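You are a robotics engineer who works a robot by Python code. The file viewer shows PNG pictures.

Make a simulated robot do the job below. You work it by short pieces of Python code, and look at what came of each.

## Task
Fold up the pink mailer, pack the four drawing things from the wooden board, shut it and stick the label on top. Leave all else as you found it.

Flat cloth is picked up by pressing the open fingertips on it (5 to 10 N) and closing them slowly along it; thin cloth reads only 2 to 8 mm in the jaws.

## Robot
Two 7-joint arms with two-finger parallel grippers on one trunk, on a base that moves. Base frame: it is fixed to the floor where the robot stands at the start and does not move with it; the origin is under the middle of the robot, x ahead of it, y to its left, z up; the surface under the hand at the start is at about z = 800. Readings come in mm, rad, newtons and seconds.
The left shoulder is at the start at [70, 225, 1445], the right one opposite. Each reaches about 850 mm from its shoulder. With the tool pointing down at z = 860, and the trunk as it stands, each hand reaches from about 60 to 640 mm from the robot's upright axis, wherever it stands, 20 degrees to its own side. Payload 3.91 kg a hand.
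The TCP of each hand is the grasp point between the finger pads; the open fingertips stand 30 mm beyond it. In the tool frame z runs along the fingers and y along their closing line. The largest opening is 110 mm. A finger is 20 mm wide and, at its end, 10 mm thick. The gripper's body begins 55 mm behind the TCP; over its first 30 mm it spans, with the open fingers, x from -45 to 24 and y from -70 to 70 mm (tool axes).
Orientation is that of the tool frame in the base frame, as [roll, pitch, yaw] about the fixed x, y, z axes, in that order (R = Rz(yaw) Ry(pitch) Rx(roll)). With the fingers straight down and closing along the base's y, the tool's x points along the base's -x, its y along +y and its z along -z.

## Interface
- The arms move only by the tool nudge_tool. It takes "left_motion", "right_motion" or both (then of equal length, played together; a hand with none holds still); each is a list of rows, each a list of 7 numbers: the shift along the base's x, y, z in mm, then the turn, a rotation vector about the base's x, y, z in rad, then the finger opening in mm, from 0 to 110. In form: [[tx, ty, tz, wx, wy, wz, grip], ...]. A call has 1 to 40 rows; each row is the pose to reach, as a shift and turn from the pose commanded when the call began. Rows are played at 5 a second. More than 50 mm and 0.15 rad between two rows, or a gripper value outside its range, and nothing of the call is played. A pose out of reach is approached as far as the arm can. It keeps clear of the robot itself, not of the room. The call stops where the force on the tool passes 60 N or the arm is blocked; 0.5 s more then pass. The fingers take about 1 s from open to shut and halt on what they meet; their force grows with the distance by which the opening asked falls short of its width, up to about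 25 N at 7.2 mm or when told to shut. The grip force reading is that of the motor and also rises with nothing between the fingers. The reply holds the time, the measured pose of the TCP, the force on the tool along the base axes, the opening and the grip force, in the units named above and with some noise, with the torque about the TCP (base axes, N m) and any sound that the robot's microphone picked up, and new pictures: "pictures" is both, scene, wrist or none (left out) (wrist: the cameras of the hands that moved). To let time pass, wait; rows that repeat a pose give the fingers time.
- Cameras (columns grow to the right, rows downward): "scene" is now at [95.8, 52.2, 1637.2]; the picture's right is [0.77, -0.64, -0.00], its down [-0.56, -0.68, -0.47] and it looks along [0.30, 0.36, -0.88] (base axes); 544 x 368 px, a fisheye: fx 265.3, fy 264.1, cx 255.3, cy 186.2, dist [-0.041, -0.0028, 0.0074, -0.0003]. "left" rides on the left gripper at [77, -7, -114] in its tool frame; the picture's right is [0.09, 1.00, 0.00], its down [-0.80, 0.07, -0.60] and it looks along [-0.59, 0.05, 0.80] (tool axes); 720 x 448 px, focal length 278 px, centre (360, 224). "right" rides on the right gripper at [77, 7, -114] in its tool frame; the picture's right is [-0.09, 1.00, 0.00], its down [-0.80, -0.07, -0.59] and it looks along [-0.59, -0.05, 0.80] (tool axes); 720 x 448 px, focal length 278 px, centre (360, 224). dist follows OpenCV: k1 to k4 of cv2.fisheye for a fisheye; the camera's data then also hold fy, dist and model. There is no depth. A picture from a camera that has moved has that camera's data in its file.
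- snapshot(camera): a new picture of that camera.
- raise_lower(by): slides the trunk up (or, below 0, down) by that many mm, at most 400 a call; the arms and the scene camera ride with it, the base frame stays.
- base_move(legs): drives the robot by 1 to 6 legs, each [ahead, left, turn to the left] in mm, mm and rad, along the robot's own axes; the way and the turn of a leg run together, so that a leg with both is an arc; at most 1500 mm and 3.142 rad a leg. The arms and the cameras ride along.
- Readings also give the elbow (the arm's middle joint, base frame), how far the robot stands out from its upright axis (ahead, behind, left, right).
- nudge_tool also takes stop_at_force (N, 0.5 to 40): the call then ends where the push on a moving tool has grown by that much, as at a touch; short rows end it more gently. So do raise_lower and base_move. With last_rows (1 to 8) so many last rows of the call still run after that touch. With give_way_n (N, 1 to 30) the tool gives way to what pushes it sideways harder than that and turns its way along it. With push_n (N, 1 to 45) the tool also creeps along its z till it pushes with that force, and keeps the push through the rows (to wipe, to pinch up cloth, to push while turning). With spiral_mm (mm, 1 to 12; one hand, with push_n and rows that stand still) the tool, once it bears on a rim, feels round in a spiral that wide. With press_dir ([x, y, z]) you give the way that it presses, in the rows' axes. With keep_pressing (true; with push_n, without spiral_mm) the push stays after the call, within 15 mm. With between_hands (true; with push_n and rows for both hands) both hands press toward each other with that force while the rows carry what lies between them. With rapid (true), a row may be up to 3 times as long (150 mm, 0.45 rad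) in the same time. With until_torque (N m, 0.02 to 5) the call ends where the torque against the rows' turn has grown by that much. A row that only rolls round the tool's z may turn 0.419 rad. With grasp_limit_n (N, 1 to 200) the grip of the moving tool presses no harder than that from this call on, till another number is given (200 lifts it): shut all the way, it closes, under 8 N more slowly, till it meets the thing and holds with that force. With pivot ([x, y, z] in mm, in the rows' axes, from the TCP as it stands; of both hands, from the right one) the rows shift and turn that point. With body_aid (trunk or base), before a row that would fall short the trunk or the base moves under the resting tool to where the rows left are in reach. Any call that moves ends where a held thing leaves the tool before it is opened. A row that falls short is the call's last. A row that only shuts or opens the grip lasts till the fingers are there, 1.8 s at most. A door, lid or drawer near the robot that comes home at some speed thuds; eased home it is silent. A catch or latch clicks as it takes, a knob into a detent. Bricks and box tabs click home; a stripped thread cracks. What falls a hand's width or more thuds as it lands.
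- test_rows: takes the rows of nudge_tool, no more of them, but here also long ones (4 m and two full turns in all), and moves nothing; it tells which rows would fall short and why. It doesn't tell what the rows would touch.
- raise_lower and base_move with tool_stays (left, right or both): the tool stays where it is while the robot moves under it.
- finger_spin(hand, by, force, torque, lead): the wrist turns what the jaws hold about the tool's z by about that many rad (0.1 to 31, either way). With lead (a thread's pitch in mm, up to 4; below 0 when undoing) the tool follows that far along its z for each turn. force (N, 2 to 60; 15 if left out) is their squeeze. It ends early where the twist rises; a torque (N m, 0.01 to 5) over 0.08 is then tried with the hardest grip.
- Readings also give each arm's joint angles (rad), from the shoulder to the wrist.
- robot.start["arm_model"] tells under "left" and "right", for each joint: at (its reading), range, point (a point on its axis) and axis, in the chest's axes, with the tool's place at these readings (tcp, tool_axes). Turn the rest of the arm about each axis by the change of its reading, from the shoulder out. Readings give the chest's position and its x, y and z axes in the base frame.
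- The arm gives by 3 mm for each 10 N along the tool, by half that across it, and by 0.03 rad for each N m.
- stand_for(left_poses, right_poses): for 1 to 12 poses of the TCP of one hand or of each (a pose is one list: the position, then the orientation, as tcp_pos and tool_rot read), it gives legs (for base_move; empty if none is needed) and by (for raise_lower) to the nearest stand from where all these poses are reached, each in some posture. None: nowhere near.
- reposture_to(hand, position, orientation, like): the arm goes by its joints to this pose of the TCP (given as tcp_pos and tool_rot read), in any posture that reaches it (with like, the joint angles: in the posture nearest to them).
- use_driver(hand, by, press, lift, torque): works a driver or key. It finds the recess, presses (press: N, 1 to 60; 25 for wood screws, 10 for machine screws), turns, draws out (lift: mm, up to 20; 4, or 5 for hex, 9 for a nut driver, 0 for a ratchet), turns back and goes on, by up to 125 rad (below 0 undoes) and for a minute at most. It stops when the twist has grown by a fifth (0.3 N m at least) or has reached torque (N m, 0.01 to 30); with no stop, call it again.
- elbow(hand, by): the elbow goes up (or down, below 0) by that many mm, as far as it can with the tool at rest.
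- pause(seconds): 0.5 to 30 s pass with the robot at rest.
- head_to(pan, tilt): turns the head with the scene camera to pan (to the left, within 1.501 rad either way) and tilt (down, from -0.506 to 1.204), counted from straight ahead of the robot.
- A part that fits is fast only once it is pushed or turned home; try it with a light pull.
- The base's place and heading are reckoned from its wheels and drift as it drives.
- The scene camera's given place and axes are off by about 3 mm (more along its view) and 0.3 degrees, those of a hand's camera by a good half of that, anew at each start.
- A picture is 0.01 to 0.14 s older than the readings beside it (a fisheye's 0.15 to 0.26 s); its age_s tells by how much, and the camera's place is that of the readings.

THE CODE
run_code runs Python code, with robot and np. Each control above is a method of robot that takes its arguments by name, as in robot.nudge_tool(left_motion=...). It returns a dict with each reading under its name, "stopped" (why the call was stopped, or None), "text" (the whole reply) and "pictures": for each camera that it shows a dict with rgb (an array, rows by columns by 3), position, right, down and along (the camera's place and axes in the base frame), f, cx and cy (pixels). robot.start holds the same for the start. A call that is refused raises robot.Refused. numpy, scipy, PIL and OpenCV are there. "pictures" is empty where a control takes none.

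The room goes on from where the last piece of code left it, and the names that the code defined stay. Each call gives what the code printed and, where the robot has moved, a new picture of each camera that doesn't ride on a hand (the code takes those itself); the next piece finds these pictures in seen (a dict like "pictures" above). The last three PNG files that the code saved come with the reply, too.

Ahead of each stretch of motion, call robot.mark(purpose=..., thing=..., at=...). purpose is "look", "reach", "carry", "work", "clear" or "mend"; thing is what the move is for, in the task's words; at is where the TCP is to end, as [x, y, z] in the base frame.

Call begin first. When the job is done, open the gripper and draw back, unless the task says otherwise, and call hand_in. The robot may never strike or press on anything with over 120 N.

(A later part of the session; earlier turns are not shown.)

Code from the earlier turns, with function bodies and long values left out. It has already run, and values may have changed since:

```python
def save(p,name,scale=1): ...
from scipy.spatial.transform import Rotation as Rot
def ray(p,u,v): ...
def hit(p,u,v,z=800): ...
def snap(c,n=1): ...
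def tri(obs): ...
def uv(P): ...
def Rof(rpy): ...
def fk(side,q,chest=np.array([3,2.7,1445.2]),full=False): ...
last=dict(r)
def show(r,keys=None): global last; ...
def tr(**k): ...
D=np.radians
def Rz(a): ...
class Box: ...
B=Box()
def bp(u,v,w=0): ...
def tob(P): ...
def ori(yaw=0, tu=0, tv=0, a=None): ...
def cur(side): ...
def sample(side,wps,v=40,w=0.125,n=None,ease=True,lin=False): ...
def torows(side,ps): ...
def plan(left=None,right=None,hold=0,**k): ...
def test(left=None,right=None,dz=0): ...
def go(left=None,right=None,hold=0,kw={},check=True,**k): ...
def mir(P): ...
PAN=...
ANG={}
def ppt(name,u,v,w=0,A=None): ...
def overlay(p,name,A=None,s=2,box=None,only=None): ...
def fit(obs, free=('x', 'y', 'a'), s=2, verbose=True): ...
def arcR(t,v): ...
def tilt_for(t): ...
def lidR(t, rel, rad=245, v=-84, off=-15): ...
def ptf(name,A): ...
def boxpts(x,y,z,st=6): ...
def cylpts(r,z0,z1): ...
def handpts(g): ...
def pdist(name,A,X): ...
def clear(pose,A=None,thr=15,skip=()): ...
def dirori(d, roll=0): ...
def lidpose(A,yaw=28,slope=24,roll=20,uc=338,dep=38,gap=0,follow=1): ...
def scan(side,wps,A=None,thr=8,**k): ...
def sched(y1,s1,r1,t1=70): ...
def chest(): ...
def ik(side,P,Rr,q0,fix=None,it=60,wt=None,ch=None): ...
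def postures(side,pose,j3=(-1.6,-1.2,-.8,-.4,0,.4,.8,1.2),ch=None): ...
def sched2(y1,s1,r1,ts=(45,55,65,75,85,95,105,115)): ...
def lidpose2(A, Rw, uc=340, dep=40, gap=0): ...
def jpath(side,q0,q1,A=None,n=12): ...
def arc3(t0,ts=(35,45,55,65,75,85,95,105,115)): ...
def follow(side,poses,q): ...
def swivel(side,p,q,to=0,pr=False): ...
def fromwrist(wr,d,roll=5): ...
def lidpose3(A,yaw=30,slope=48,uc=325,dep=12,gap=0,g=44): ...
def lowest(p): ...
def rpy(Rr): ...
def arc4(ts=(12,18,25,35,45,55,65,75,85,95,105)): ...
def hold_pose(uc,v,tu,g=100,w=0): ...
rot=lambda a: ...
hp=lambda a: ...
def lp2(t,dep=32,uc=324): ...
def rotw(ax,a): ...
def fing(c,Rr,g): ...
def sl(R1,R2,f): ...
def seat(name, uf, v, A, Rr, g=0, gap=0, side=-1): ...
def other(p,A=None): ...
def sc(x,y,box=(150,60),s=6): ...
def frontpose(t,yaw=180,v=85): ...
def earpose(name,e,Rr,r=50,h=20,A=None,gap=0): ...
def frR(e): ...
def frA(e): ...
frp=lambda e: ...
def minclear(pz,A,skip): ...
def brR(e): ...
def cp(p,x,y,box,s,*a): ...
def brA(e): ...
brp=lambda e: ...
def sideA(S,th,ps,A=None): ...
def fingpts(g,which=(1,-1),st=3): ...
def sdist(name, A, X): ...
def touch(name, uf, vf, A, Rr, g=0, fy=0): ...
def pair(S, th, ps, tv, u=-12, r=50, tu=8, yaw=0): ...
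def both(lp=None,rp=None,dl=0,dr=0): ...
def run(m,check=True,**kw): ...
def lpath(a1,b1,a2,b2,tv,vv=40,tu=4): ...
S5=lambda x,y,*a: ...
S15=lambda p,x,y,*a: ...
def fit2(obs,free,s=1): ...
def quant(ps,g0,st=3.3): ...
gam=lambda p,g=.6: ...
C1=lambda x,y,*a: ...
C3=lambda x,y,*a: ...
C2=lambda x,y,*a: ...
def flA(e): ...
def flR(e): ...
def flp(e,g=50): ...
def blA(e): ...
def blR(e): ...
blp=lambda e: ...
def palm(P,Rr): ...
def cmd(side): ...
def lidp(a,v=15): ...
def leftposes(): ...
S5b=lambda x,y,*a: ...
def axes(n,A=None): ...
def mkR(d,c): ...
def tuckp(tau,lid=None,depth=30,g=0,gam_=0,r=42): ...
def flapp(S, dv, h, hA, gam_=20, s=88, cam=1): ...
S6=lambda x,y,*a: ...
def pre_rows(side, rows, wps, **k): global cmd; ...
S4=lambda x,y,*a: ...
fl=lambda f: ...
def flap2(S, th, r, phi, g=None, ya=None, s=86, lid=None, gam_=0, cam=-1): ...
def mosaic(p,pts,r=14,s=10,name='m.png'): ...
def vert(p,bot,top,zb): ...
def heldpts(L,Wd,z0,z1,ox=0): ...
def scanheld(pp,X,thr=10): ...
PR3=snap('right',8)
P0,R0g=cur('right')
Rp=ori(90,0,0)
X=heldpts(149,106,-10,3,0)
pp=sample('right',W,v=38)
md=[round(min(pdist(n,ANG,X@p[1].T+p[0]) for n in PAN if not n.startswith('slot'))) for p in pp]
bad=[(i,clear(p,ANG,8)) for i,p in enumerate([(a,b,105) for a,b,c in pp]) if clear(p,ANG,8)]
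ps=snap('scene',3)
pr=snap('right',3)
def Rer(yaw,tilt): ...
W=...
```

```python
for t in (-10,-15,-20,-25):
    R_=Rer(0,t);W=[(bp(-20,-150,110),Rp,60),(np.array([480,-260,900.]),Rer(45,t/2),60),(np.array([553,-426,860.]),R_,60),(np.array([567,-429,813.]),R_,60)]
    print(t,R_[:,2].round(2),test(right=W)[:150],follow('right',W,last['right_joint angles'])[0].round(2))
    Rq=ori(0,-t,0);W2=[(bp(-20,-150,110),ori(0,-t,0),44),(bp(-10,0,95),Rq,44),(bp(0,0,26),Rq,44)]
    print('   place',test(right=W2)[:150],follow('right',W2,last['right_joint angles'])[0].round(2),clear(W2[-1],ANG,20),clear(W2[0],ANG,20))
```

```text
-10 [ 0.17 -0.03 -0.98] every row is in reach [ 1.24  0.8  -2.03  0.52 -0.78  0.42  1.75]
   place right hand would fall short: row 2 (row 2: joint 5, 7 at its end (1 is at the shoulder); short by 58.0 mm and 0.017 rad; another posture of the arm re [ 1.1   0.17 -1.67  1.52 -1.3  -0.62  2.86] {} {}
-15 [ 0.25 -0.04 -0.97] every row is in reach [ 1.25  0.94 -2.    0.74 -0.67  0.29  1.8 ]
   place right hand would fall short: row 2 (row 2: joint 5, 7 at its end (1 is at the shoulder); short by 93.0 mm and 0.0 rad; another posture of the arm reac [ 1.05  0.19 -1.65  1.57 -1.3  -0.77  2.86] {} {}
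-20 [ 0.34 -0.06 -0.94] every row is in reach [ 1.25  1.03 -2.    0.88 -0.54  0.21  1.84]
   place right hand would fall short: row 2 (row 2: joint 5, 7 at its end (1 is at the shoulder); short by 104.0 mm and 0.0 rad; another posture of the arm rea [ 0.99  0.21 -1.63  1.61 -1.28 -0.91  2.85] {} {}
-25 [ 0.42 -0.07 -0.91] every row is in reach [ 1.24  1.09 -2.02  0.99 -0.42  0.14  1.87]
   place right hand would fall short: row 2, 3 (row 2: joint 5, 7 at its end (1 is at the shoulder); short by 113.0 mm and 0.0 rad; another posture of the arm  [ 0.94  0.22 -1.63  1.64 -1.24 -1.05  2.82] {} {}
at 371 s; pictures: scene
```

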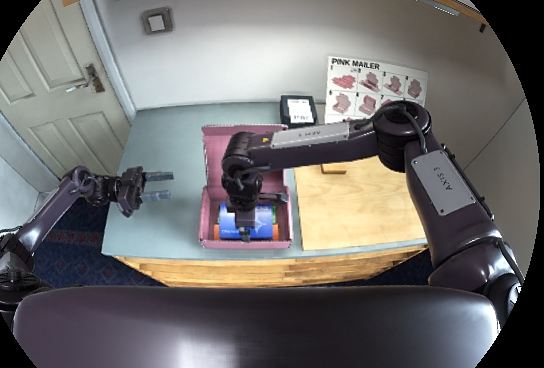

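```python
Re=Rer(0,-12);Rq=Rz(D(100)+B.a)@Re
W2=[(bp(-20,-150,110),Rq,44),(bp(-10,0,95),Rq,44),(bp(0,0,26),Rq,44)]
print('   place',test(right=W2)[:150],follow('right',W2,last['right_joint angles'])[0].round(2),clear(W2[-1],ANG,20),clear(W2[0],ANG,20))
P1=bp(2.2,0,11.5)
rows=[(P1,Rp,0.),(P1,Rp,0.)]+[(P1,Rp,110.)]*2
W=[(bp(2.5,0,45),Rp,110,22),(bp(0,-6,90),Rp,108),(bp(-22,-105,104),Rp,85),(bp(5,-240,104),ori(72,0,0),72),(np.array([490,-270,895.]),Rer(38,-5),68),(np.array([556,-427,858.]),Re,68)]
rows=pre_rows('right',rows,W,v=47)
bad=[(i,clear(p,ANG,8)) for i,p in enumerate(rows[7:]) if clear(p,ANG,8)];print(len(rows),bad,[round(p[2]) for p in rows])
robot.mark(purpose='carry',thing='blue book',at=list(map(float,bp(2.2,0,41.5))))
r=run(both(rp=rows[:4]))
if not bad and last['right_opening']>107:
    robot.mark(purpose='reach',thing='yellow erasers',at=[561,-428,843])
    r=run(both(rp=rows[4:]))
ps=snap('scene',3); pr=snap('right',6);overlay(ps,'o.png',s=4,box=(150,100,440,280),only=['lid','DL','DR','tuck','OL','F','OR']);save(pr,'r.png',1.5)
```

```text
place every row is in reach [ 1.37  0.26 -1.99  1.59 -0.9  -0.15  1.27] {} {}
27 [] [0, 0, 110, 110, 110, 110, 109, 104, 92, 84, 79, 75, 72, 71, 70, 70, 69, 68, 68, 68, 68, 68, 68, 68, 68, 68, 68]
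rows 4
t 372.0 stopped: None
left [443.3, 383.4, 965.9] [-1.568, 1.327, -3.036] F [-1.4, 0.3, 0.4] T [-0.01, -0.01, 0.03] open 54.0 0.2 q [0.407, 1.018, -0.819, 1.292, -0.97, 1.176, 0.354] elb [155.5, 617.4, 1164.7]
right [415.6, 171.9, 845.4] [3.134, 0.002, -1.553] F [-0.2, -0.7, 0.2] T [-0.02, 0.02, -0.01] open 110.1 0.1 q [1.356, 0.066, -2.009, 1.417, -1.091, -0.141, 1.356] elb [373.4, -79.9, 1244.1]
  > right joints allow a turn about the tool's z of: [1.92, -4.712]
  tip right [ 2.9 -0.2 12.1]
rows 23
t 377.6 stopped: None
left [443.6, 383.4, 965.2] [-1.574, 1.329, -3.043] F [0.3, 1.0, 0.3] T [0.02, 0.01, -0.04] open 54.0 0.0 q [0.403, 1.021, -0.81, 1.297, -0.972, 1.176, 0.36] elb [151.3, 618.2, 1165.8]
right [552.8, -427.4, 888.2] [-3.138, 0.204, 2.972] F [0.3, 0.0, 0.1] T [-0.02, 0.01, 0.03] open 68.5 0.0 q [1.388, 1.031, -1.976, 0.874, -0.852, 0.239, 1.738] elb [247.5, -330.4, 1275.0]
  > right joints allow a turn about the tool's z of: [1.571, -5.061]
  tip right [ 135.8 -603.1   55.5]
at 378 s; pictures: scene, o.png, r.png
```

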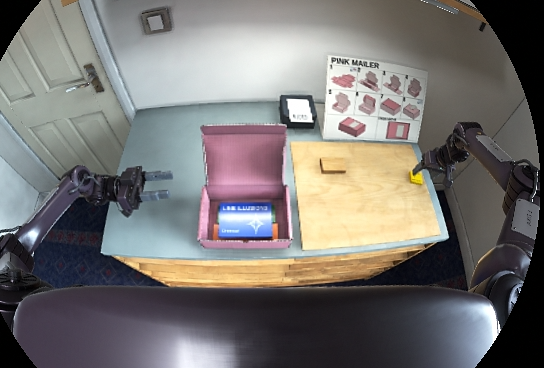

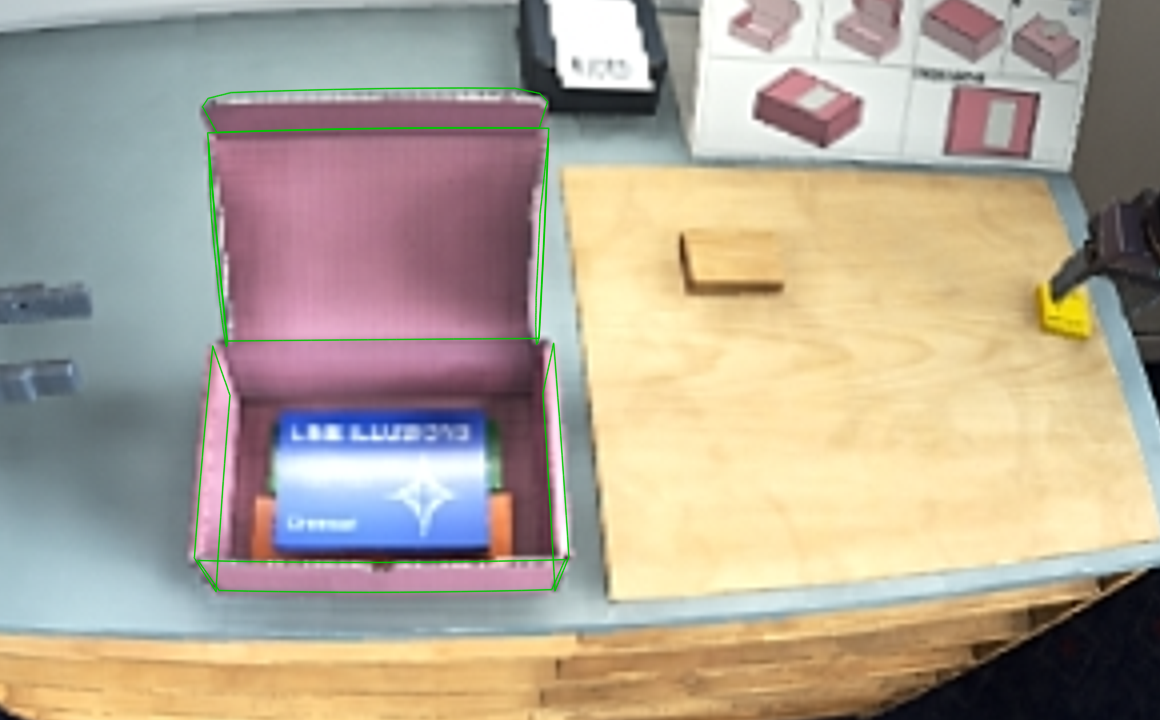

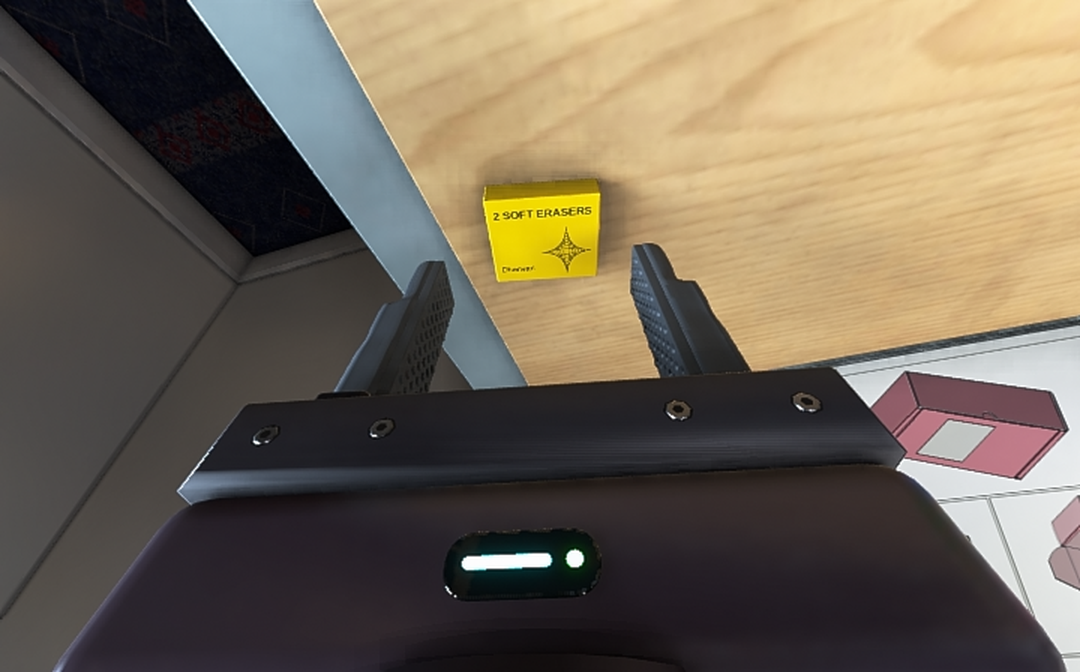

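```python
er=[(483,200),(600,193),(596,275),(497,281)]
print(tri([(pr,600/1.5-.2,193/1.5-.2),(PR3,76.5,82)]),tri([(pr,596/1.5-.2,275/1.5-.2),(PR3,106,150.4)]))
c=np.array([hit(pr,x/1.5-.2,y/1.5-.2,823)[:2] for x,y in er]);print(c.round(1),c.mean(0))
e=(c[2]+c[3]-c[0]-c[1]);hd=np.degrees(np.arctan2(e[1],e[0]));print(hd,np.linalg.norm(c[0]-c[1]))
G=np.r_[c.mean(0),814.]
Re=Rz(D(np.clip(hd+10,-4,4)))@Rer(0,-12);Rq=Rz(D(90-hd)+B.a)@Re
r=go(right=[(G+[-3,0.5,16],Re,64,25),(G,Re,64,9)])
if r and np.linalg.norm(last['right_contact_force'])<3:
    P0,R0g=cur('right')
    r=run(both(rp=[(P0,R0g,0.)]*3),grasp_limit_n=12)
    P0,R0g=cur('right');print(P0);hz=P0[2]-809.5
    W=[(P0+[-6,1,30],R0g,0,18),(np.array([490,-290,890.]),Rz(D(35))@R0g,0),(bp(-5,-230,102),Rz(D(-18))@Rq,0),(bp(-20,-100,100),Rq,0),(bp(-8,-12,85),Rq,0),(bp(0,0,45),Rq,0,22),(bp(0,0,22+hz+2),Rq,0,8)]
    pp=sample('right',W,v=47)
    bad=[(i,clear(p,ANG,8)) for i,p in enumerate([(a,b,50) for a,b,c in pp]) if clear(p,ANG,8)];print(len(pp),bad)
    if 42<last['right_opening']<55 and not bad:
        robot.mark(purpose='carry',thing='yellow erasers',at=list(map(float,W[-1][0]-30*Rq[:,2])))
        r=run(both(rp=pp))
ps=snap('scene',3); pr=snap('right',3);overlay(ps,'o.png',s=4,box=(150,100,440,280),only=['lid','DL','DR','tuck','OL','F','OR']);overlay(pr,'r.png',s=1.5,only=['base','Bk','F','IR','IL','lid'])
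```

```text
(array([ 548.6, -400.7,  824.4]), [0.4, 0.4]) (array([ 591.9, -409.3,  824.4]), [0.4, 0.4])
[[ 539.1 -449.1]
 [ 548.9 -400.5]
 [ 592.6 -409.2]
 [ 583.2 -458.1]] [ 565.97796116 -429.23398754]
-11.405921373882626 49.54499889171688
rows 4
t 378.9 stopped: None
left [443.4, 383.6, 965.2] [-1.574, 1.329, -3.043] F [0.0, 0.2, -0.6] T [0.01, -0.01, -0.02] open 54.0 0.0 q [0.403, 1.023, -0.81, 1.299, -0.972, 1.176, 0.36] elb [151.3, 618.2, 1165.8]
right [558.7, -426.2, 842.0] [-3.136, 0.206, 2.941] F [0.4, 0.3, 0.3] T [0.01, -0.04, -0.02] open 64.5 0.0 q [1.246, 0.904, -1.957, 0.679, -0.763, 0.304, 1.77] elb [269.7, -305.3, 1241.4]
  > right joints allow a turn about the tool's z of: [5.76, -5.061]
  tip right [ 141.7 -602.3    9.3]
rows 3
t 380.8 stopped: None
left [443.5, 383.6, 965.2] [-1.574, 1.329, -3.043] F [-0.5, 0.5, -0.5] T [0.04, 0.0, 0.02] open 54.0 0.0 q [0.403, 1.023, -0.81, 1.297, -0.972, 1.176, 0.36] elb [151.3, 618.2, 1165.8]
right [558.5, -425.9, 841.9] [-3.141, 0.209, 2.933] F [0.4, 0.2, 0.7] T [0.01, -0.01, 0.0] open 49.4 12.1 q [1.243, 0.908, -1.95, 0.684, -0.761, 0.3, 1.777] elb [265.6, -303.3, 1243.8]
  > right joints allow a turn about the tool's z of: [5.76, -5.061]
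  tip right [ 141.6 -601.9    9.3]
[ 564.58584455 -427.20637402  812.55283859]
27 []
rows 27
t 387.3 stopped: None
left [442.8, 382.9, 966.0] [-1.569, 1.33, -3.037] F [0.5, -0.6, -0.7] T [0.01, 0.0, 0.0] open 54.0 0.0 q [0.401, 1.021, -0.806, 1.3, -0.972, 1.173, 0.36] elb [151.3, 618.2, 1165.8]
right [411.7, 165.2, 860.2] [-3.14, 0.217, -1.551] F [0.9, -0.7, 0.4] T [0.0, 0.0, -0.01] open 49.4 12.6 q [1.353, 0.295, -1.958, 1.62, -0.915, -0.171, 1.258] elb [364.0, -146.4, 1239.2]
  > right joints allow a turn about the tool's z of: [2.094, -4.712]
  tip right [-0.9 -0.4 27.6]
at 387 s; pictures: scene, o.png, r.png
```

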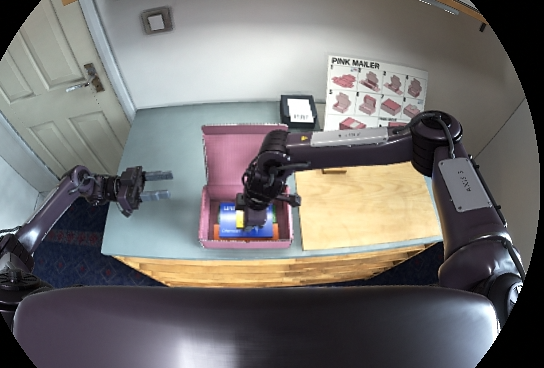

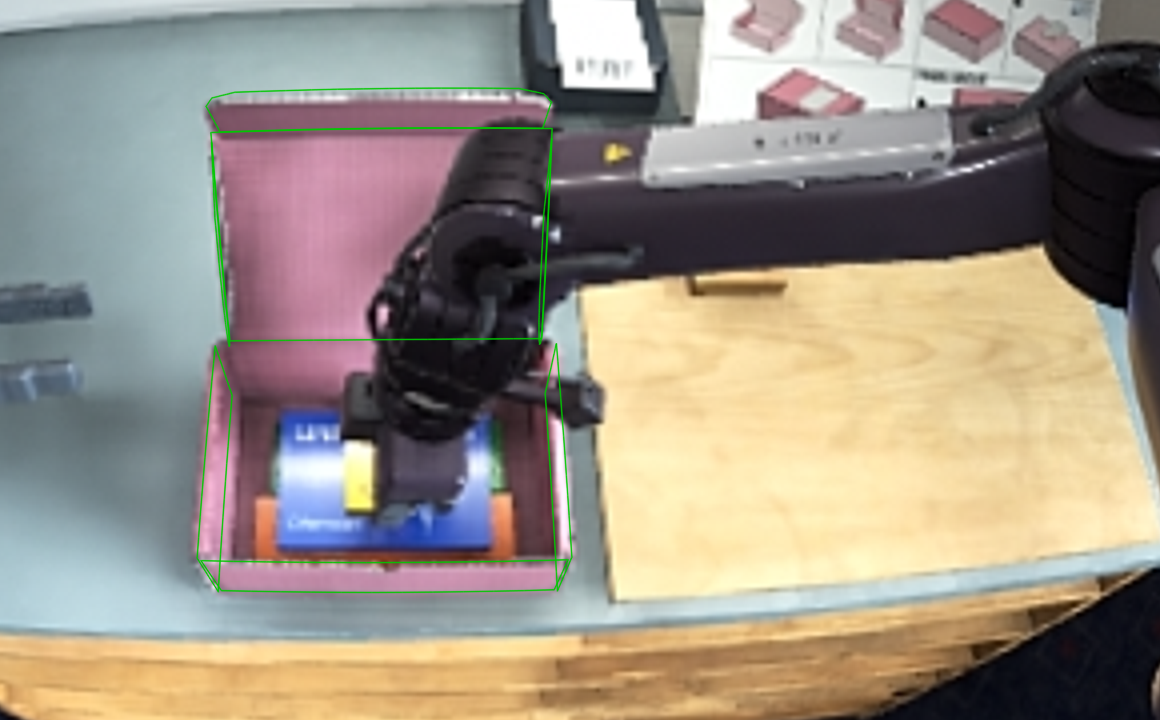

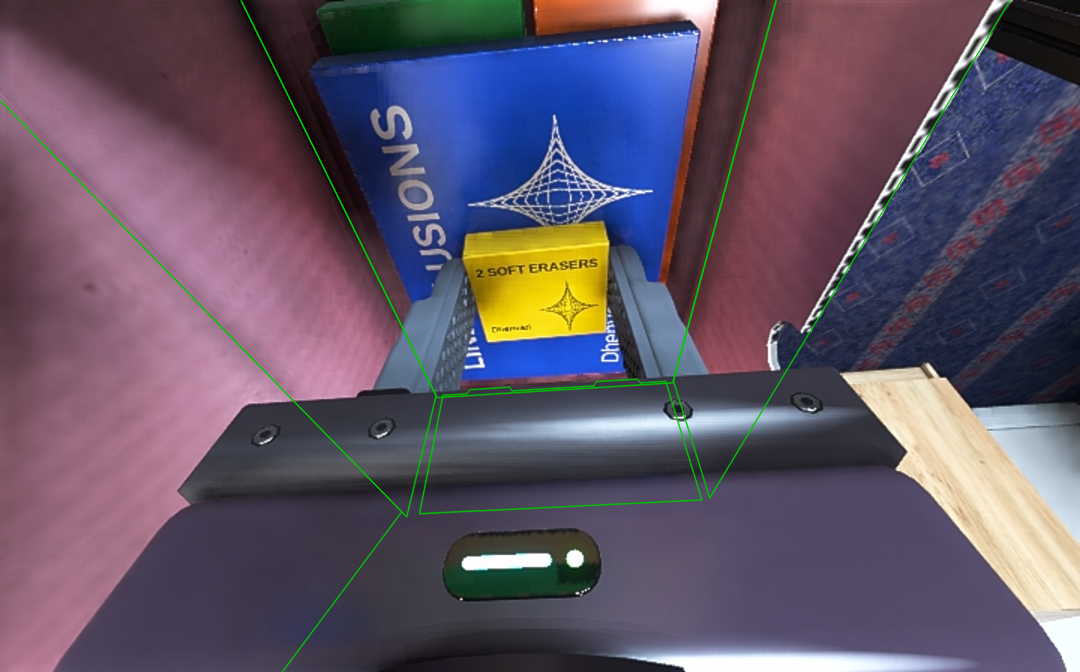

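```python
def Aof(al,tau): return dict(ANG,lid=180-al-ANG['Bk'],tuck=tau,DL=97,DR=97)
TIP=boxpts((-8.5,8.5),(-8.5,8.5),(-6,-0.3),1.5)
def tuckpush(al,tau,Rr,rc=51,v=0,gap=0):
    # closed fingertips' middle over radius rc of the tuck's outer face, backed off along its normal till they just touch
    A=Aof(al,tau);n=-axes('tuck',A)[:,2];C=ppt('tuck',303.6+rc,v,-3,A);X=TIP@Rr.T
    d=-(X@n).min();K=X[(X@n)<-d+.3].mean(0)
    return C+n*(d+gap),Rr,0.
path=[(121,54),(105,62),(90,71),(75,82),(60,94),(45,105),(32,111),(22,112),(17,112)]
for tv in (20,35,50,65):
  for tu in (12,):
    Rr=ori(90,tu,tv)
    W=[(bp(-5,-8,110),ori(90,4,15),0),(bp(60,-5,230),Rr,0),(bp(125,0,295),Rr,0),(bp(165,0,275),Rr,0)]+[tuckpush(a,t,Rr) for a,t in path]
    print(tv,tu,test(right=W)[:170])
    q=np.array(last['right_joint angles']);print('   ',[follow('right',W[:i+1],q)[0].round(2).tolist() for i in (3,7,12)])
for (a,t),w in zip(path,W[4:]): print(a,t,tob(w[0]).round(1),'tuck tip',tob(ppt('tuck',375,0,-3,Aof(a,t))).round(1),clear(w,Aof(a,t),12))
```

```text
20 12 every row is in reach
    [[1.75, 0.36, -1.71, 1.48, -1.1, 0.13, 1.17], [1.66, 0.52, -1.72, 2.13, -1.1, -0.2, 1.57], [1.35, 0.47, -2.0, 2.06, -0.75, -0.59, 1.34]]
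35 12 every row is in reach
    [[1.66, 0.56, -1.69, 1.59, -0.86, 0.19, 1.11], [1.54, 0.78, -1.73, 2.22, -0.79, -0.21, 1.31], [1.18, 0.74, -1.99, 2.09, -0.34, -0.47, 0.88]]
50 12 every row is in reach
    [[1.53, 0.69, -1.67, 1.63, -0.6, 0.29, 1.04], [1.38, 0.97, -1.76, 2.22, -0.46, -0.09, 1.04], [1.02, 0.87, -1.97, 2.03, -0.07, -0.17, 0.62]]
65 12 every row is in reach
    [[1.39, 0.76, -1.66, 1.6, -0.33, 0.45, 1.0], [1.21, 1.06, -1.78, 2.16, -0.18, 0.12, 0.85], [0.88, 0.9, -1.95, 1.89, 0.12, 0.17, 0.53]]
121 54 [151.2   0.  257.7] tuck tip [133.7  -0.  272.4] {'fing-tuck': 0.0, 'body-tuck': 1.4}
105 62 [ 92.8  -0.  267.5] tuck tip [ 69.9  -0.  272.9] {'fing-tuck': 0.0, 'body-tuck': 7.8}
90 71 [ 37.2  -0.  256.9] tuck tip [ 14.4   0.  253.2] {'fing-tuck': 0.0}
75 82 [-10.2   0.  226.7] tuck tip [-29.5  -0.  216.3] {'fing-tuck': 0.0}
60 94 [-44.4  -0.  189.3] tuck tip [-55.6   0.  169.4] {'fing-tuck': 0.0, 'body-lid': 4.7, 'body-tuck': 4.1}
45 105 [-63.7  -0.  145.7] tuck tip [-64.4   0.  122.5] {'fing-tuck': 0.0, 'body-lid': 0.0, 'body-DR': 0.0, 'body-tuck': 0.0}
32 111 [-70.    0.  108.5] tuck tip [-63.9  -0.   86.5] {'fing-tuck': 0.0, 'body-lid': 0.0, 'body-DR': 0.0, 'body-tuck': 0.0}
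22 112 [-71.5  -0.   81.5] tuck tip [-62.3   0.   61.1] {'fing-F': 0.0, 'fing-tuck': 0.0, 'body-lid': 0.0, 'body-DR': 0.0, 'body-tuck': 0.0}
17 112 [-70.9  -0.   68.3] tuck tip [-60.5   0.   48.7] {'fing-F': 0.0, 'fing-lid': 9.6, 'fing-tuck': 0.0, 'body-F': 8.0, 'body-lid': 0.0, 'body-DR': 0.0, 'body-tuck': 0.0}
at 387 s; pictures: scene
```

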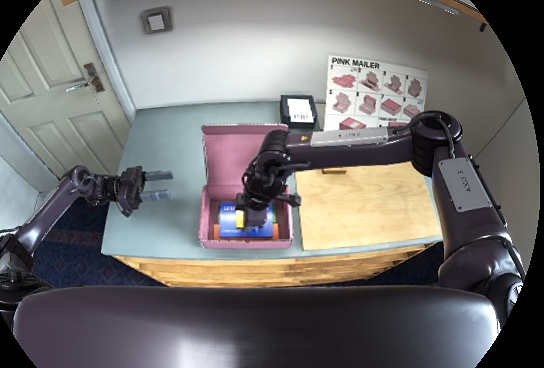

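```python
path=[(121,54,6),(105,62,8),(90,71,10),(75,82,12),(60,94,15),(45,104,18),(32,110,20),(24,111,21),(19,111,22)]
WP=[tuckpush(a,t,ori(90,tu,14),rc=46,v=8) for a,t,tu in path]
for (a,t,tu),w in zip(path,WP): print(a,t,tob(w[0]).round(1),'tuck tip',tob(ppt('tuck',375,0,-3,Aof(a,t))).round(1),clear(w,Aof(a,t),14))
Rr=WP[0][1]
WA=[(bp(-2,-3,60),Rq,58),(bp(5,-4,115),ori(90,2,13),40),(bp(40,0,215),Rr,10),(bp(95,6,288),Rr,0),(bp(150,8,290),Rr,0),tuckpush(121,54,Rr,rc=50,v=8,gap=12)]
print(tob(WA[-1][0]).round(1),test(right=WA+WP));scan('right',WA,thr=14)
def Lback(tilt,yaw,v,w,gap=0):
    d=Rz(B.a)@np.array([-np.sin(D(yaw))*np.cos(D(tilt)),-np.cos(D(yaw))*np.cos(D(tilt)),-np.sin(D(tilt))]);Rr=mkR(d,[0,0,-1])
    n=-axes('Bk')[:,2];C=ppt('Bk',76.3+w,v,-3);X=TIP@Rr.T
    return C+n*(-(X@n).min()+gap),Rr,0.
for tilt,yaw,v,w in [(28,14,58,42),(25,15,55,45),(22,18,52,50)]:
    LB=Lback(tilt,yaw,v,w);print(tilt,yaw,tob(LB[0]).round(1),test(left=[LB])[:120],follow('left',[LB],last['left_joint angles'])[0].round(2))
    for a,t in ((121,54),(100,65),(80,80),(45,104),(0,90)): print('    ',a,clear(LB,Aof(a,t),18))
```

```text
121 54 [151.7   8.  252.5] tuck tip [133.7  -0.  272.4] {'fing-tuck': 0.0}
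105 62 [ 93.8   8.  261.3] tuck tip [ 69.9  -0.  272.9] {'fing-tuck': 0.0}
90 71 [ 40.3   8.  250.4] tuck tip [ 14.4   0.  253.2] {'fing-tuck': 0.0}
75 82 [ -4.6   8.  221.8] tuck tip [-29.5  -0.  216.3] {'fing-tuck': 0.0}
60 94 [-37.    8.  187.3] tuck tip [-55.6   0.  169.4] {'fing-tuck': 0.0}
45 104 [-58.    8.  148.4] tuck tip [-65.4   0.  123.2] {'fing-tuck': 0.0}
32 110 [-67.5   8.  113.3] tuck tip [-65.2  -0.   86.8] {'fing-tuck': 0.0}
24 111 [-70.8   8.   92. ] tuck tip [-64.    0.   66.3] {'fing-F': 12.5, 'fing-lid': 13.7, 'fing-tuck': 0.0}
19 111 [-71.7   8.   78.8] tuck tip [-62.6   0.   53.7] {'fing-F': 0.0, 'fing-lid': 11.2, 'fing-tuck': 0.0}
[161.2   8.  260.9] every row is in reach
  row 12 [161.   8. 261.] {'fing-tuck': 10.9}
28 14 [91.4 58.  41.2] every row is in reach [ 1.03  0.5  -1.6   0.8  -0.98  0.94  0.06]
     121 {'fing-Bk': 0.0, 'fing-BL': 9.3, 'fing-lid': 3.0, 'fing-DL': 5.5, 'fing-OL': 13.2, 'fing-SL': 16.0, 'fing-IL': 15.4, 'body-lid': 2.1, 'body-DL': 0.0, 'cam-table': 16}
     100 {'fing-Bk': 0.0, 'fing-BL': 9.3, 'fing-lid': 3.6, 'fing-DL': 6.9, 'fing-OL': 13.2, 'fing-SL': 16.0, 'fing-IL': 15.4, 'body-lid': 6.5, 'body-DL': 4.2, 'cam-table': 16}
     80 {'fing-Bk': 0.0, 'fing-BL': 9.3, 'fing-lid': 4.0, 'fing-DL': 7.6, 'fing-OL': 13.2, 'fing-SL': 16.0, 'fing-IL': 15.4, 'body-lid': 9.7, 'body-DL': 8.5, 'cam-table': 16}
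     45 {'fing-Bk': 0.0, 'fing-BL': 9.3, 'fing-lid': 5.1, 'fing-DL': 8.7, 'fing-OL': 13.2, 'fing-SL': 16.0, 'fing-IL': 15.4, 'body-lid': 17.9, 'body-DL': 16.5, 'cam-table': 16}
     0 {'fing-Bk': 0.0, 'fing-BL': 9.3, 'fing-lid': 6.0, 'fing-DL': 9.4, 'fing-OL': 13.2, 'fing-SL': 16.0, 'fing-IL': 15.4, 'cam-table': 16}
25 15 [91.6 55.  44.2] every row is in reach [ 1.05  0.46 -1.68  0.73 -0.95  1.06  0.05]
     121 {'fing-Bk': 0.0, 'fing-BL': 11.2, 'fing-lid': 3.9, 'fing-DL': 6.4, 'fing-OL': 15.0, 'fing-SL': 17.7, 'fing-IL': 17.1, 'body-lid': 2.8, 'body-DL': 1.6, 'cam-table': 10}
     100 {'fing-Bk': 0.0, 'fing-BL': 11.2, 'fing-lid': 4.3, 'fing-DL': 8.4, 'fing-OL': 15.0, 'fing-SL': 17.7, 'fing-IL': 17.1, 'body-lid': 7.5, 'body-DL': 6.0, 'cam-table': 10}
     80 {'fing-Bk': 0.0, 'fing-BL': 11.2, 'fing-lid': 4.7, 'fing-DL': 9.2, 'fing-OL': 15.0, 'fing-SL': 17.7, 'fing-IL': 17.1, 'body-lid': 11.5, 'body-DL': 9.8, 'cam-table': 10}
     45 {'fing-Bk': 0.0, 'fing-BL': 11.2, 'fing-lid': 6.0, 'fing-DL': 10.4, 'fing-OL': 15.0, 'fing-SL': 17.7, 'fing-IL': 17.1, 'cam-table': 10}
     0 {'fing-Bk': 0.0, 'fing-BL': 11.2, 'fing-lid': 6.7, 'fing-DL': 11.1, 'fing-OL': 15.0, 'fing-SL': 17.7, 'fing-IL': 17.1, 'cam-table': 10}
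22 18 [91.8 52.  49.1] every row is in reach [ 1.08  0.38 -1.83  0.62 -0.88  1.25  0.07]
     121 {'fing-Bk': 0.0, 'fing-BL': 15.1, 'fing-lid': 4.5, 'fing-DL': 8.3, 'body-lid': 2.9, 'body-DL': 1.9, 'cam-table': 6}
     100 {'fing-Bk': 0.0, 'fing-BL': 15.1, 'fing-lid': 4.8, 'fing-DL': 11.6, 'body-lid': 9.4, 'body-DL': 7.7, 'cam-table': 6}
     80 {'fing-Bk': 0.0, 'fing-BL': 15.1, 'fing-lid': 5.3, 'fing-DL': 13.0, 'body-lid': 14.3, 'body-DL': 13.1, 'cam-table': 6}
     45 {'fing-Bk': 0.0, 'fing-BL': 15.1, 'fing-lid': 6.7, 'fing-DL': 14.1, 'cam-table': 6}
     0 {'fing-Bk': 0.0, 'fing-BL': 15.1, 'fing-lid': 7.0, 'fing-DL': 14.6, 'cam-table': 6}
at 387 s; pictures: scene
```

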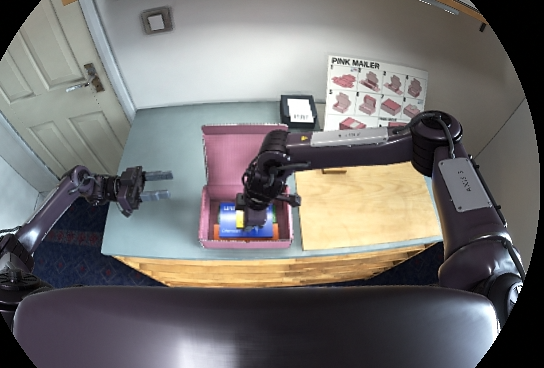

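```python
P1,R1=cur('right');P1=P1+[0,0,-3.5]
robot.mark(purpose='carry',thing='yellow erasers',at=list(map(float,P1-30*R1[:,2])))
r=run(both(rp=[(P1,R1,0.),(P1,R1,60.),(P1,R1,60.)]))
LB=Lback(28,15,62,45,gap=1.);Lpre=(LB[0]-80*LB[1][:,2]+Rz(B.a)@[6,0,0],LB[1],0.)
WA[0]=(bp(-2,-6,60),Rq,60,25)
WLa=[(bp(75,185,135),Rot.from_rotvec(Rot.from_matrix(LB[1]@cur('left')[1].T).as_rotvec()*.5).as_matrix()@cur('left')[1],20),Lpre]
print(tob(Lpre[0]).round());scan('left',WLa,thr=14)
if last['right_opening']>55:
    robot.mark(purpose='reach',thing='pink mailer (lid tuck)',at=list(map(float,WA[-1][0]-30*WA[-1][1][:,2])))
    r=go(left=WLa,right=WA,v=38)
ps=snap('scene',4); pr=snap('right',3);pl=snap('left',3);ANG.update(DL=97,DR=97)
overlay(ps,'o.png',s=4,box=(150,70,400,270),only=['lid','DL','DR','tuck','OL','F','OR']);overlay(pr,'r.png',s=1.5,only=['tuck','lid','DL','DR','F']);overlay(pl,'l.png',s=1.5,only=['tuck','lid','DL','Bk','OL'])
```

```text
rows 3
t 388.2 stopped: None
left [442.8, 382.9, 966.0] [-1.569, 1.33, -3.035] F [-0.5, 0.0, -0.1] T [-0.03, -0.01, 0.0] open 54.0 0.1 q [0.401, 1.021, -0.806, 1.3, -0.972, 1.173, 0.36] elb [151.3, 618.2, 1165.8]
right [412.5, 163.8, 857.5] [-3.141, 0.215, -1.551] F [0.6, -0.2, 0.9] T [-0.02, 0.02, -0.01] open 60.0 0.0 q [1.346, 0.291, -1.962, 1.607, -0.911, -0.169, 1.251] elb [366.6, -149.1, 1241.0]
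  > right joints allow a turn about the tool's z of: [2.269, -4.712]
  tip right [-0.1 -1.9 24.9]
[117. 130.  82.]
rows 12
t 391.9 stopped: None
left [533.6, 328.8, 897.6] [-3.135, 1.081, 1.331] F [-0.3, 0.0, -0.2] T [0.05, -0.01, 0.0] open 0.0 19.7 q [1.203, 0.546, -1.862, 0.742, -0.958, 1.201, 0.056] elb [322.4, 507.2, 1213.3]
right [569.1, 177.6, 1092.7] [-3.037, 0.241, -1.537] F [-0.1, 0.9, 0.6] T [-0.04, 0.02, 0.03] open 0.0 19.9 q [1.796, 0.213, -1.796, 1.339, -1.176, 0.257, 1.176] elb [371.1, -122.5, 1377.8]
  > left joints allow a turn about the tool's z of: [5.061, -3.316]
  > right joints allow a turn about the tool's z of: [1.92, -4.712]
  tip left [116.9 129.   80.2]
  tip right [159.7   9.9 260.4]
at 392 s; pictures: scene, o.png, r.png, l.png
```

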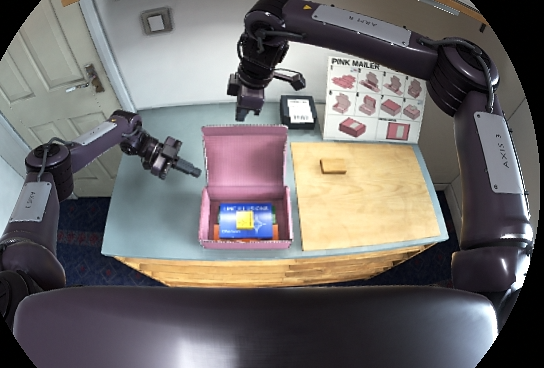

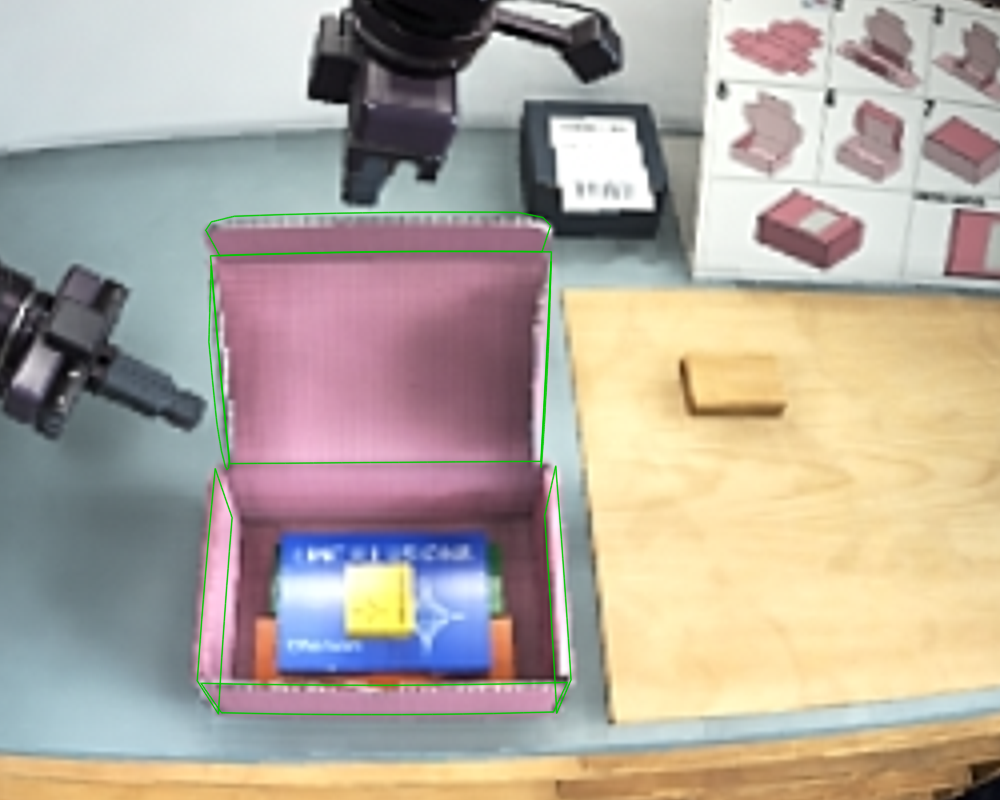

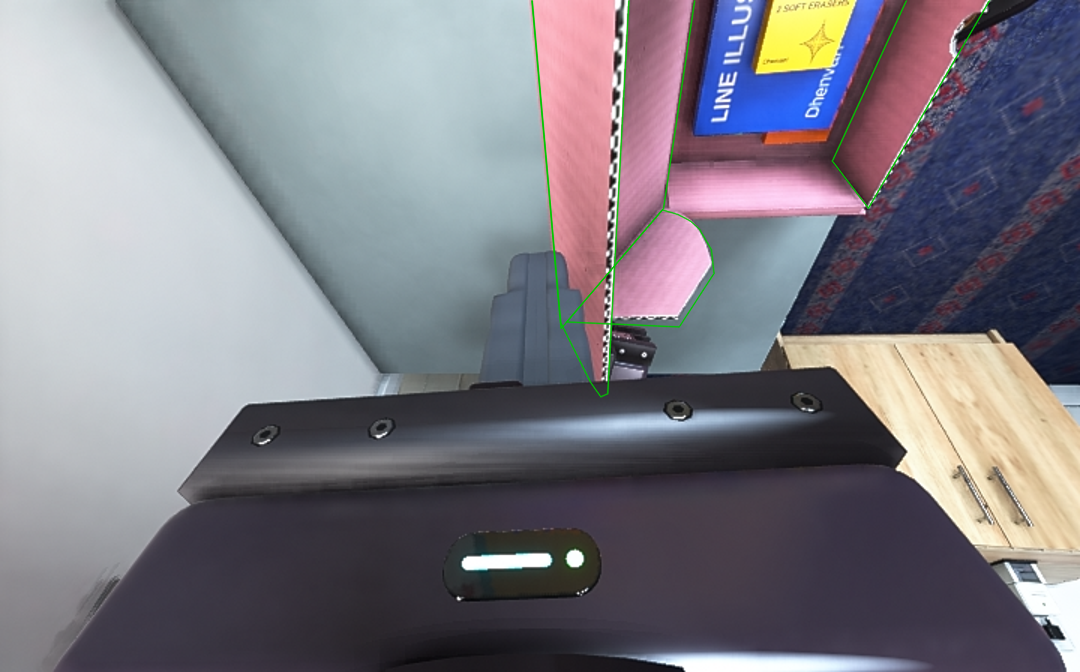

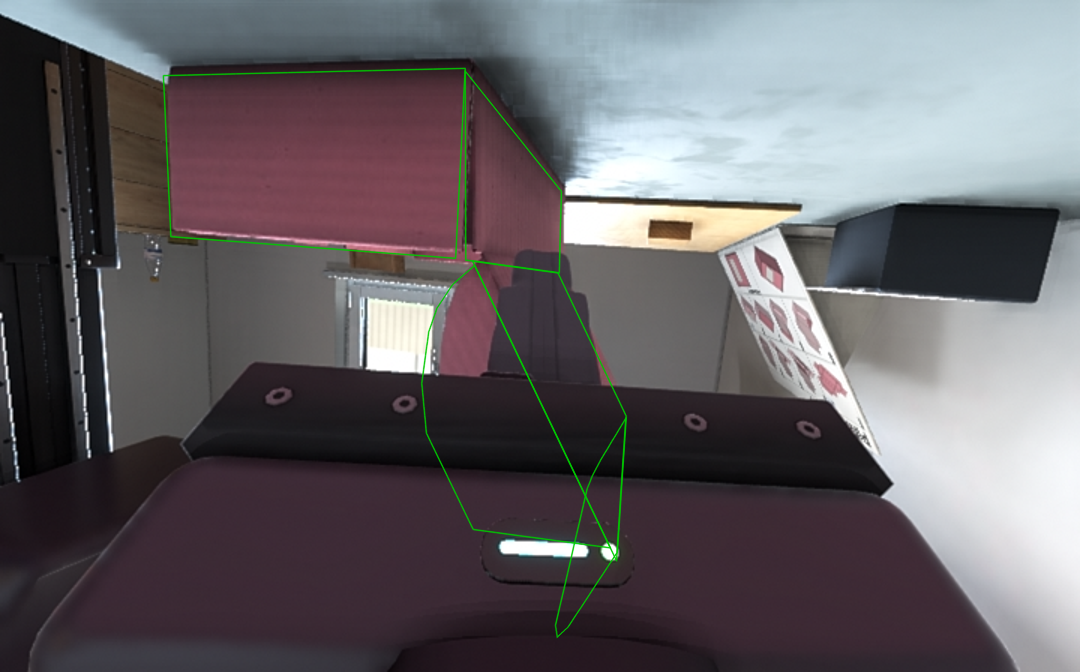

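```python
rp=sample('right',WP[:5],v=22)
lp=sample('left',[(LB[0]+Rz(B.a)@[3,0,0]-30*LB[1][:,2],LB[1],0.),LB],v=14)
print(len(rp),len(lp))
robot.mark(purpose='work',thing='pink mailer (lid)',at=list(map(float,WP[4][0]-30*WP[4][1][:,2])))
r=run(both(lp=lp,rp=rp,dl=max(len(rp)-len(lp)-1,0)))
ANG.update(Aof(60,94))
ps=snap('scene',4); pr=snap('right',3);pl=snap('left',3)
overlay(ps,'o.png',s=5,box=(160,110,340,270),only=['lid','DL','DR','tuck','OL','F','OR']);overlay(pr,'r.png',s=1.5,only=['tuck','lid','DR','F']);overlay(pl,'l.png',s=1.5,only=['tuck','lid','DL','Bk','OL'])
```

```text
12 7
rows 12
t 394.7 stopped: None
left [511.0, 262.5, 863.3] [3.133, 1.083, 1.316] F [1.4, 0.5, 1.2] T [-0.05, -0.03, 0.04] open 0.0 19.6 q [1.061, 0.522, -1.672, 0.845, -0.908, 0.979, 0.108] elb [309.7, 500.8, 1182.2]
right [368.4, 171.9, 1020.0] [-2.866, 0.241, -1.519] F [-0.1, 0.1, 1.9] T [-0.01, -0.01, 0.01] open 0.0 19.7 q [1.682, 0.342, -1.833, 2.162, -1.14, -0.353, 1.758] elb [372.0, -161.0, 1344.6]
  > left joints allow a turn about the tool's z of: [4.363, -3.316]
  > right joints allow a turn about the tool's z of: [1.222, -5.061]
  tip left [93.2 63.1 45.9]
  tip right [-36.2   7.7 188.7]
at 395 s; pictures: scene, o.png, r.png, l.png
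```

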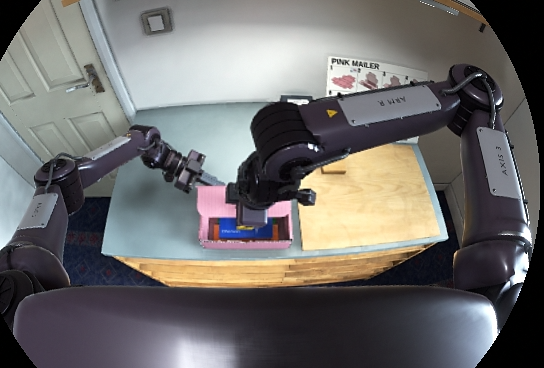

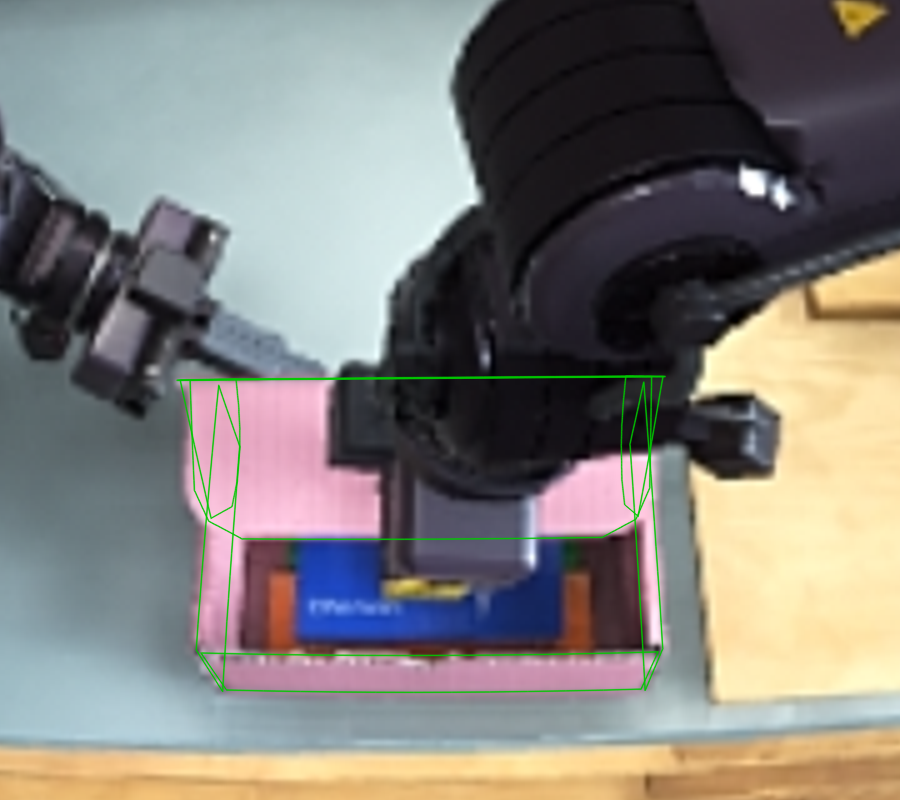

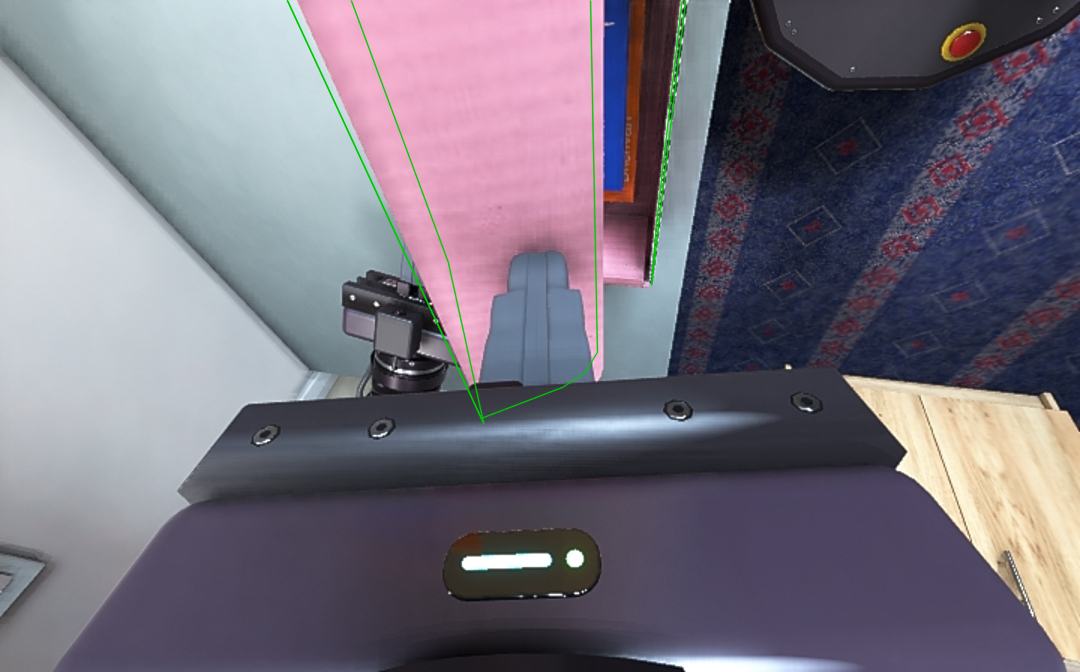

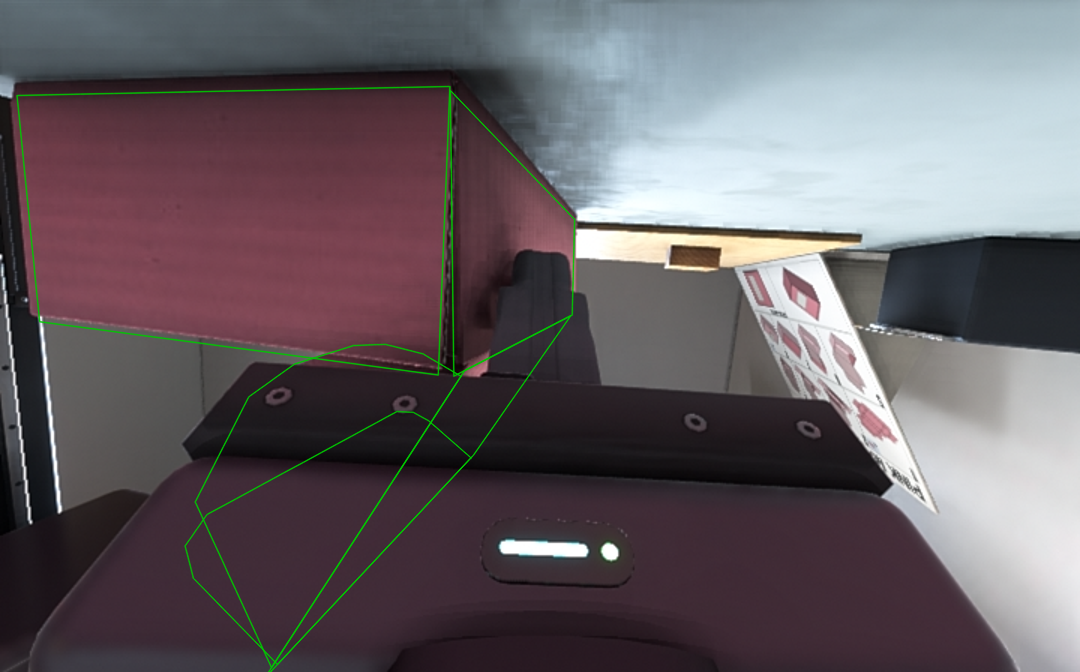

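```python
robot.mark(purpose='work',thing='pink mailer (lid)',at=list(map(float,WP[6][0]-30*WP[6][1][:,2])))
r=go(right=WP[5:7],v=16)
ANG.update(Aof(32,110))
ps=snap('scene',4); pr=snap('right',3)
overlay(ps,'o.png',s=5,box=(160,110,340,270),only=['lid','DL','DR','tuck','OL','F','OR']);overlay(pr,'r.png',s=1.5,only=['tuck','lid','DR','F'])
```

```text
rows 7
t 396.5 stopped: None
left [510.8, 262.7, 862.8] [3.136, 1.08, 1.319] F [1.5, 0.4, -0.8] T [0.0, -0.05, 0.05] open 0.0 19.7 q [1.061, 0.527, -1.665, 0.853, -0.909, 0.972, 0.112] elb [305.9, 502.4, 1180.6]
right [333.7, 169.9, 944.6] [-2.793, 0.242, -1.515] F [-3.3, 0.0, 2.8] T [0.02, 0.07, 0.03] open 0.0 19.7 q [1.538, 0.244, -2.021, 2.15, -1.021, -0.67, 1.777] elb [373.6, -137.8, 1293.6]
  > right joints allow a turn about the tool's z of: [1.396, -3.316]
  tip right [-68.8   6.3 113.9]
at 396 s; pictures: scene, o.png, r.png
```

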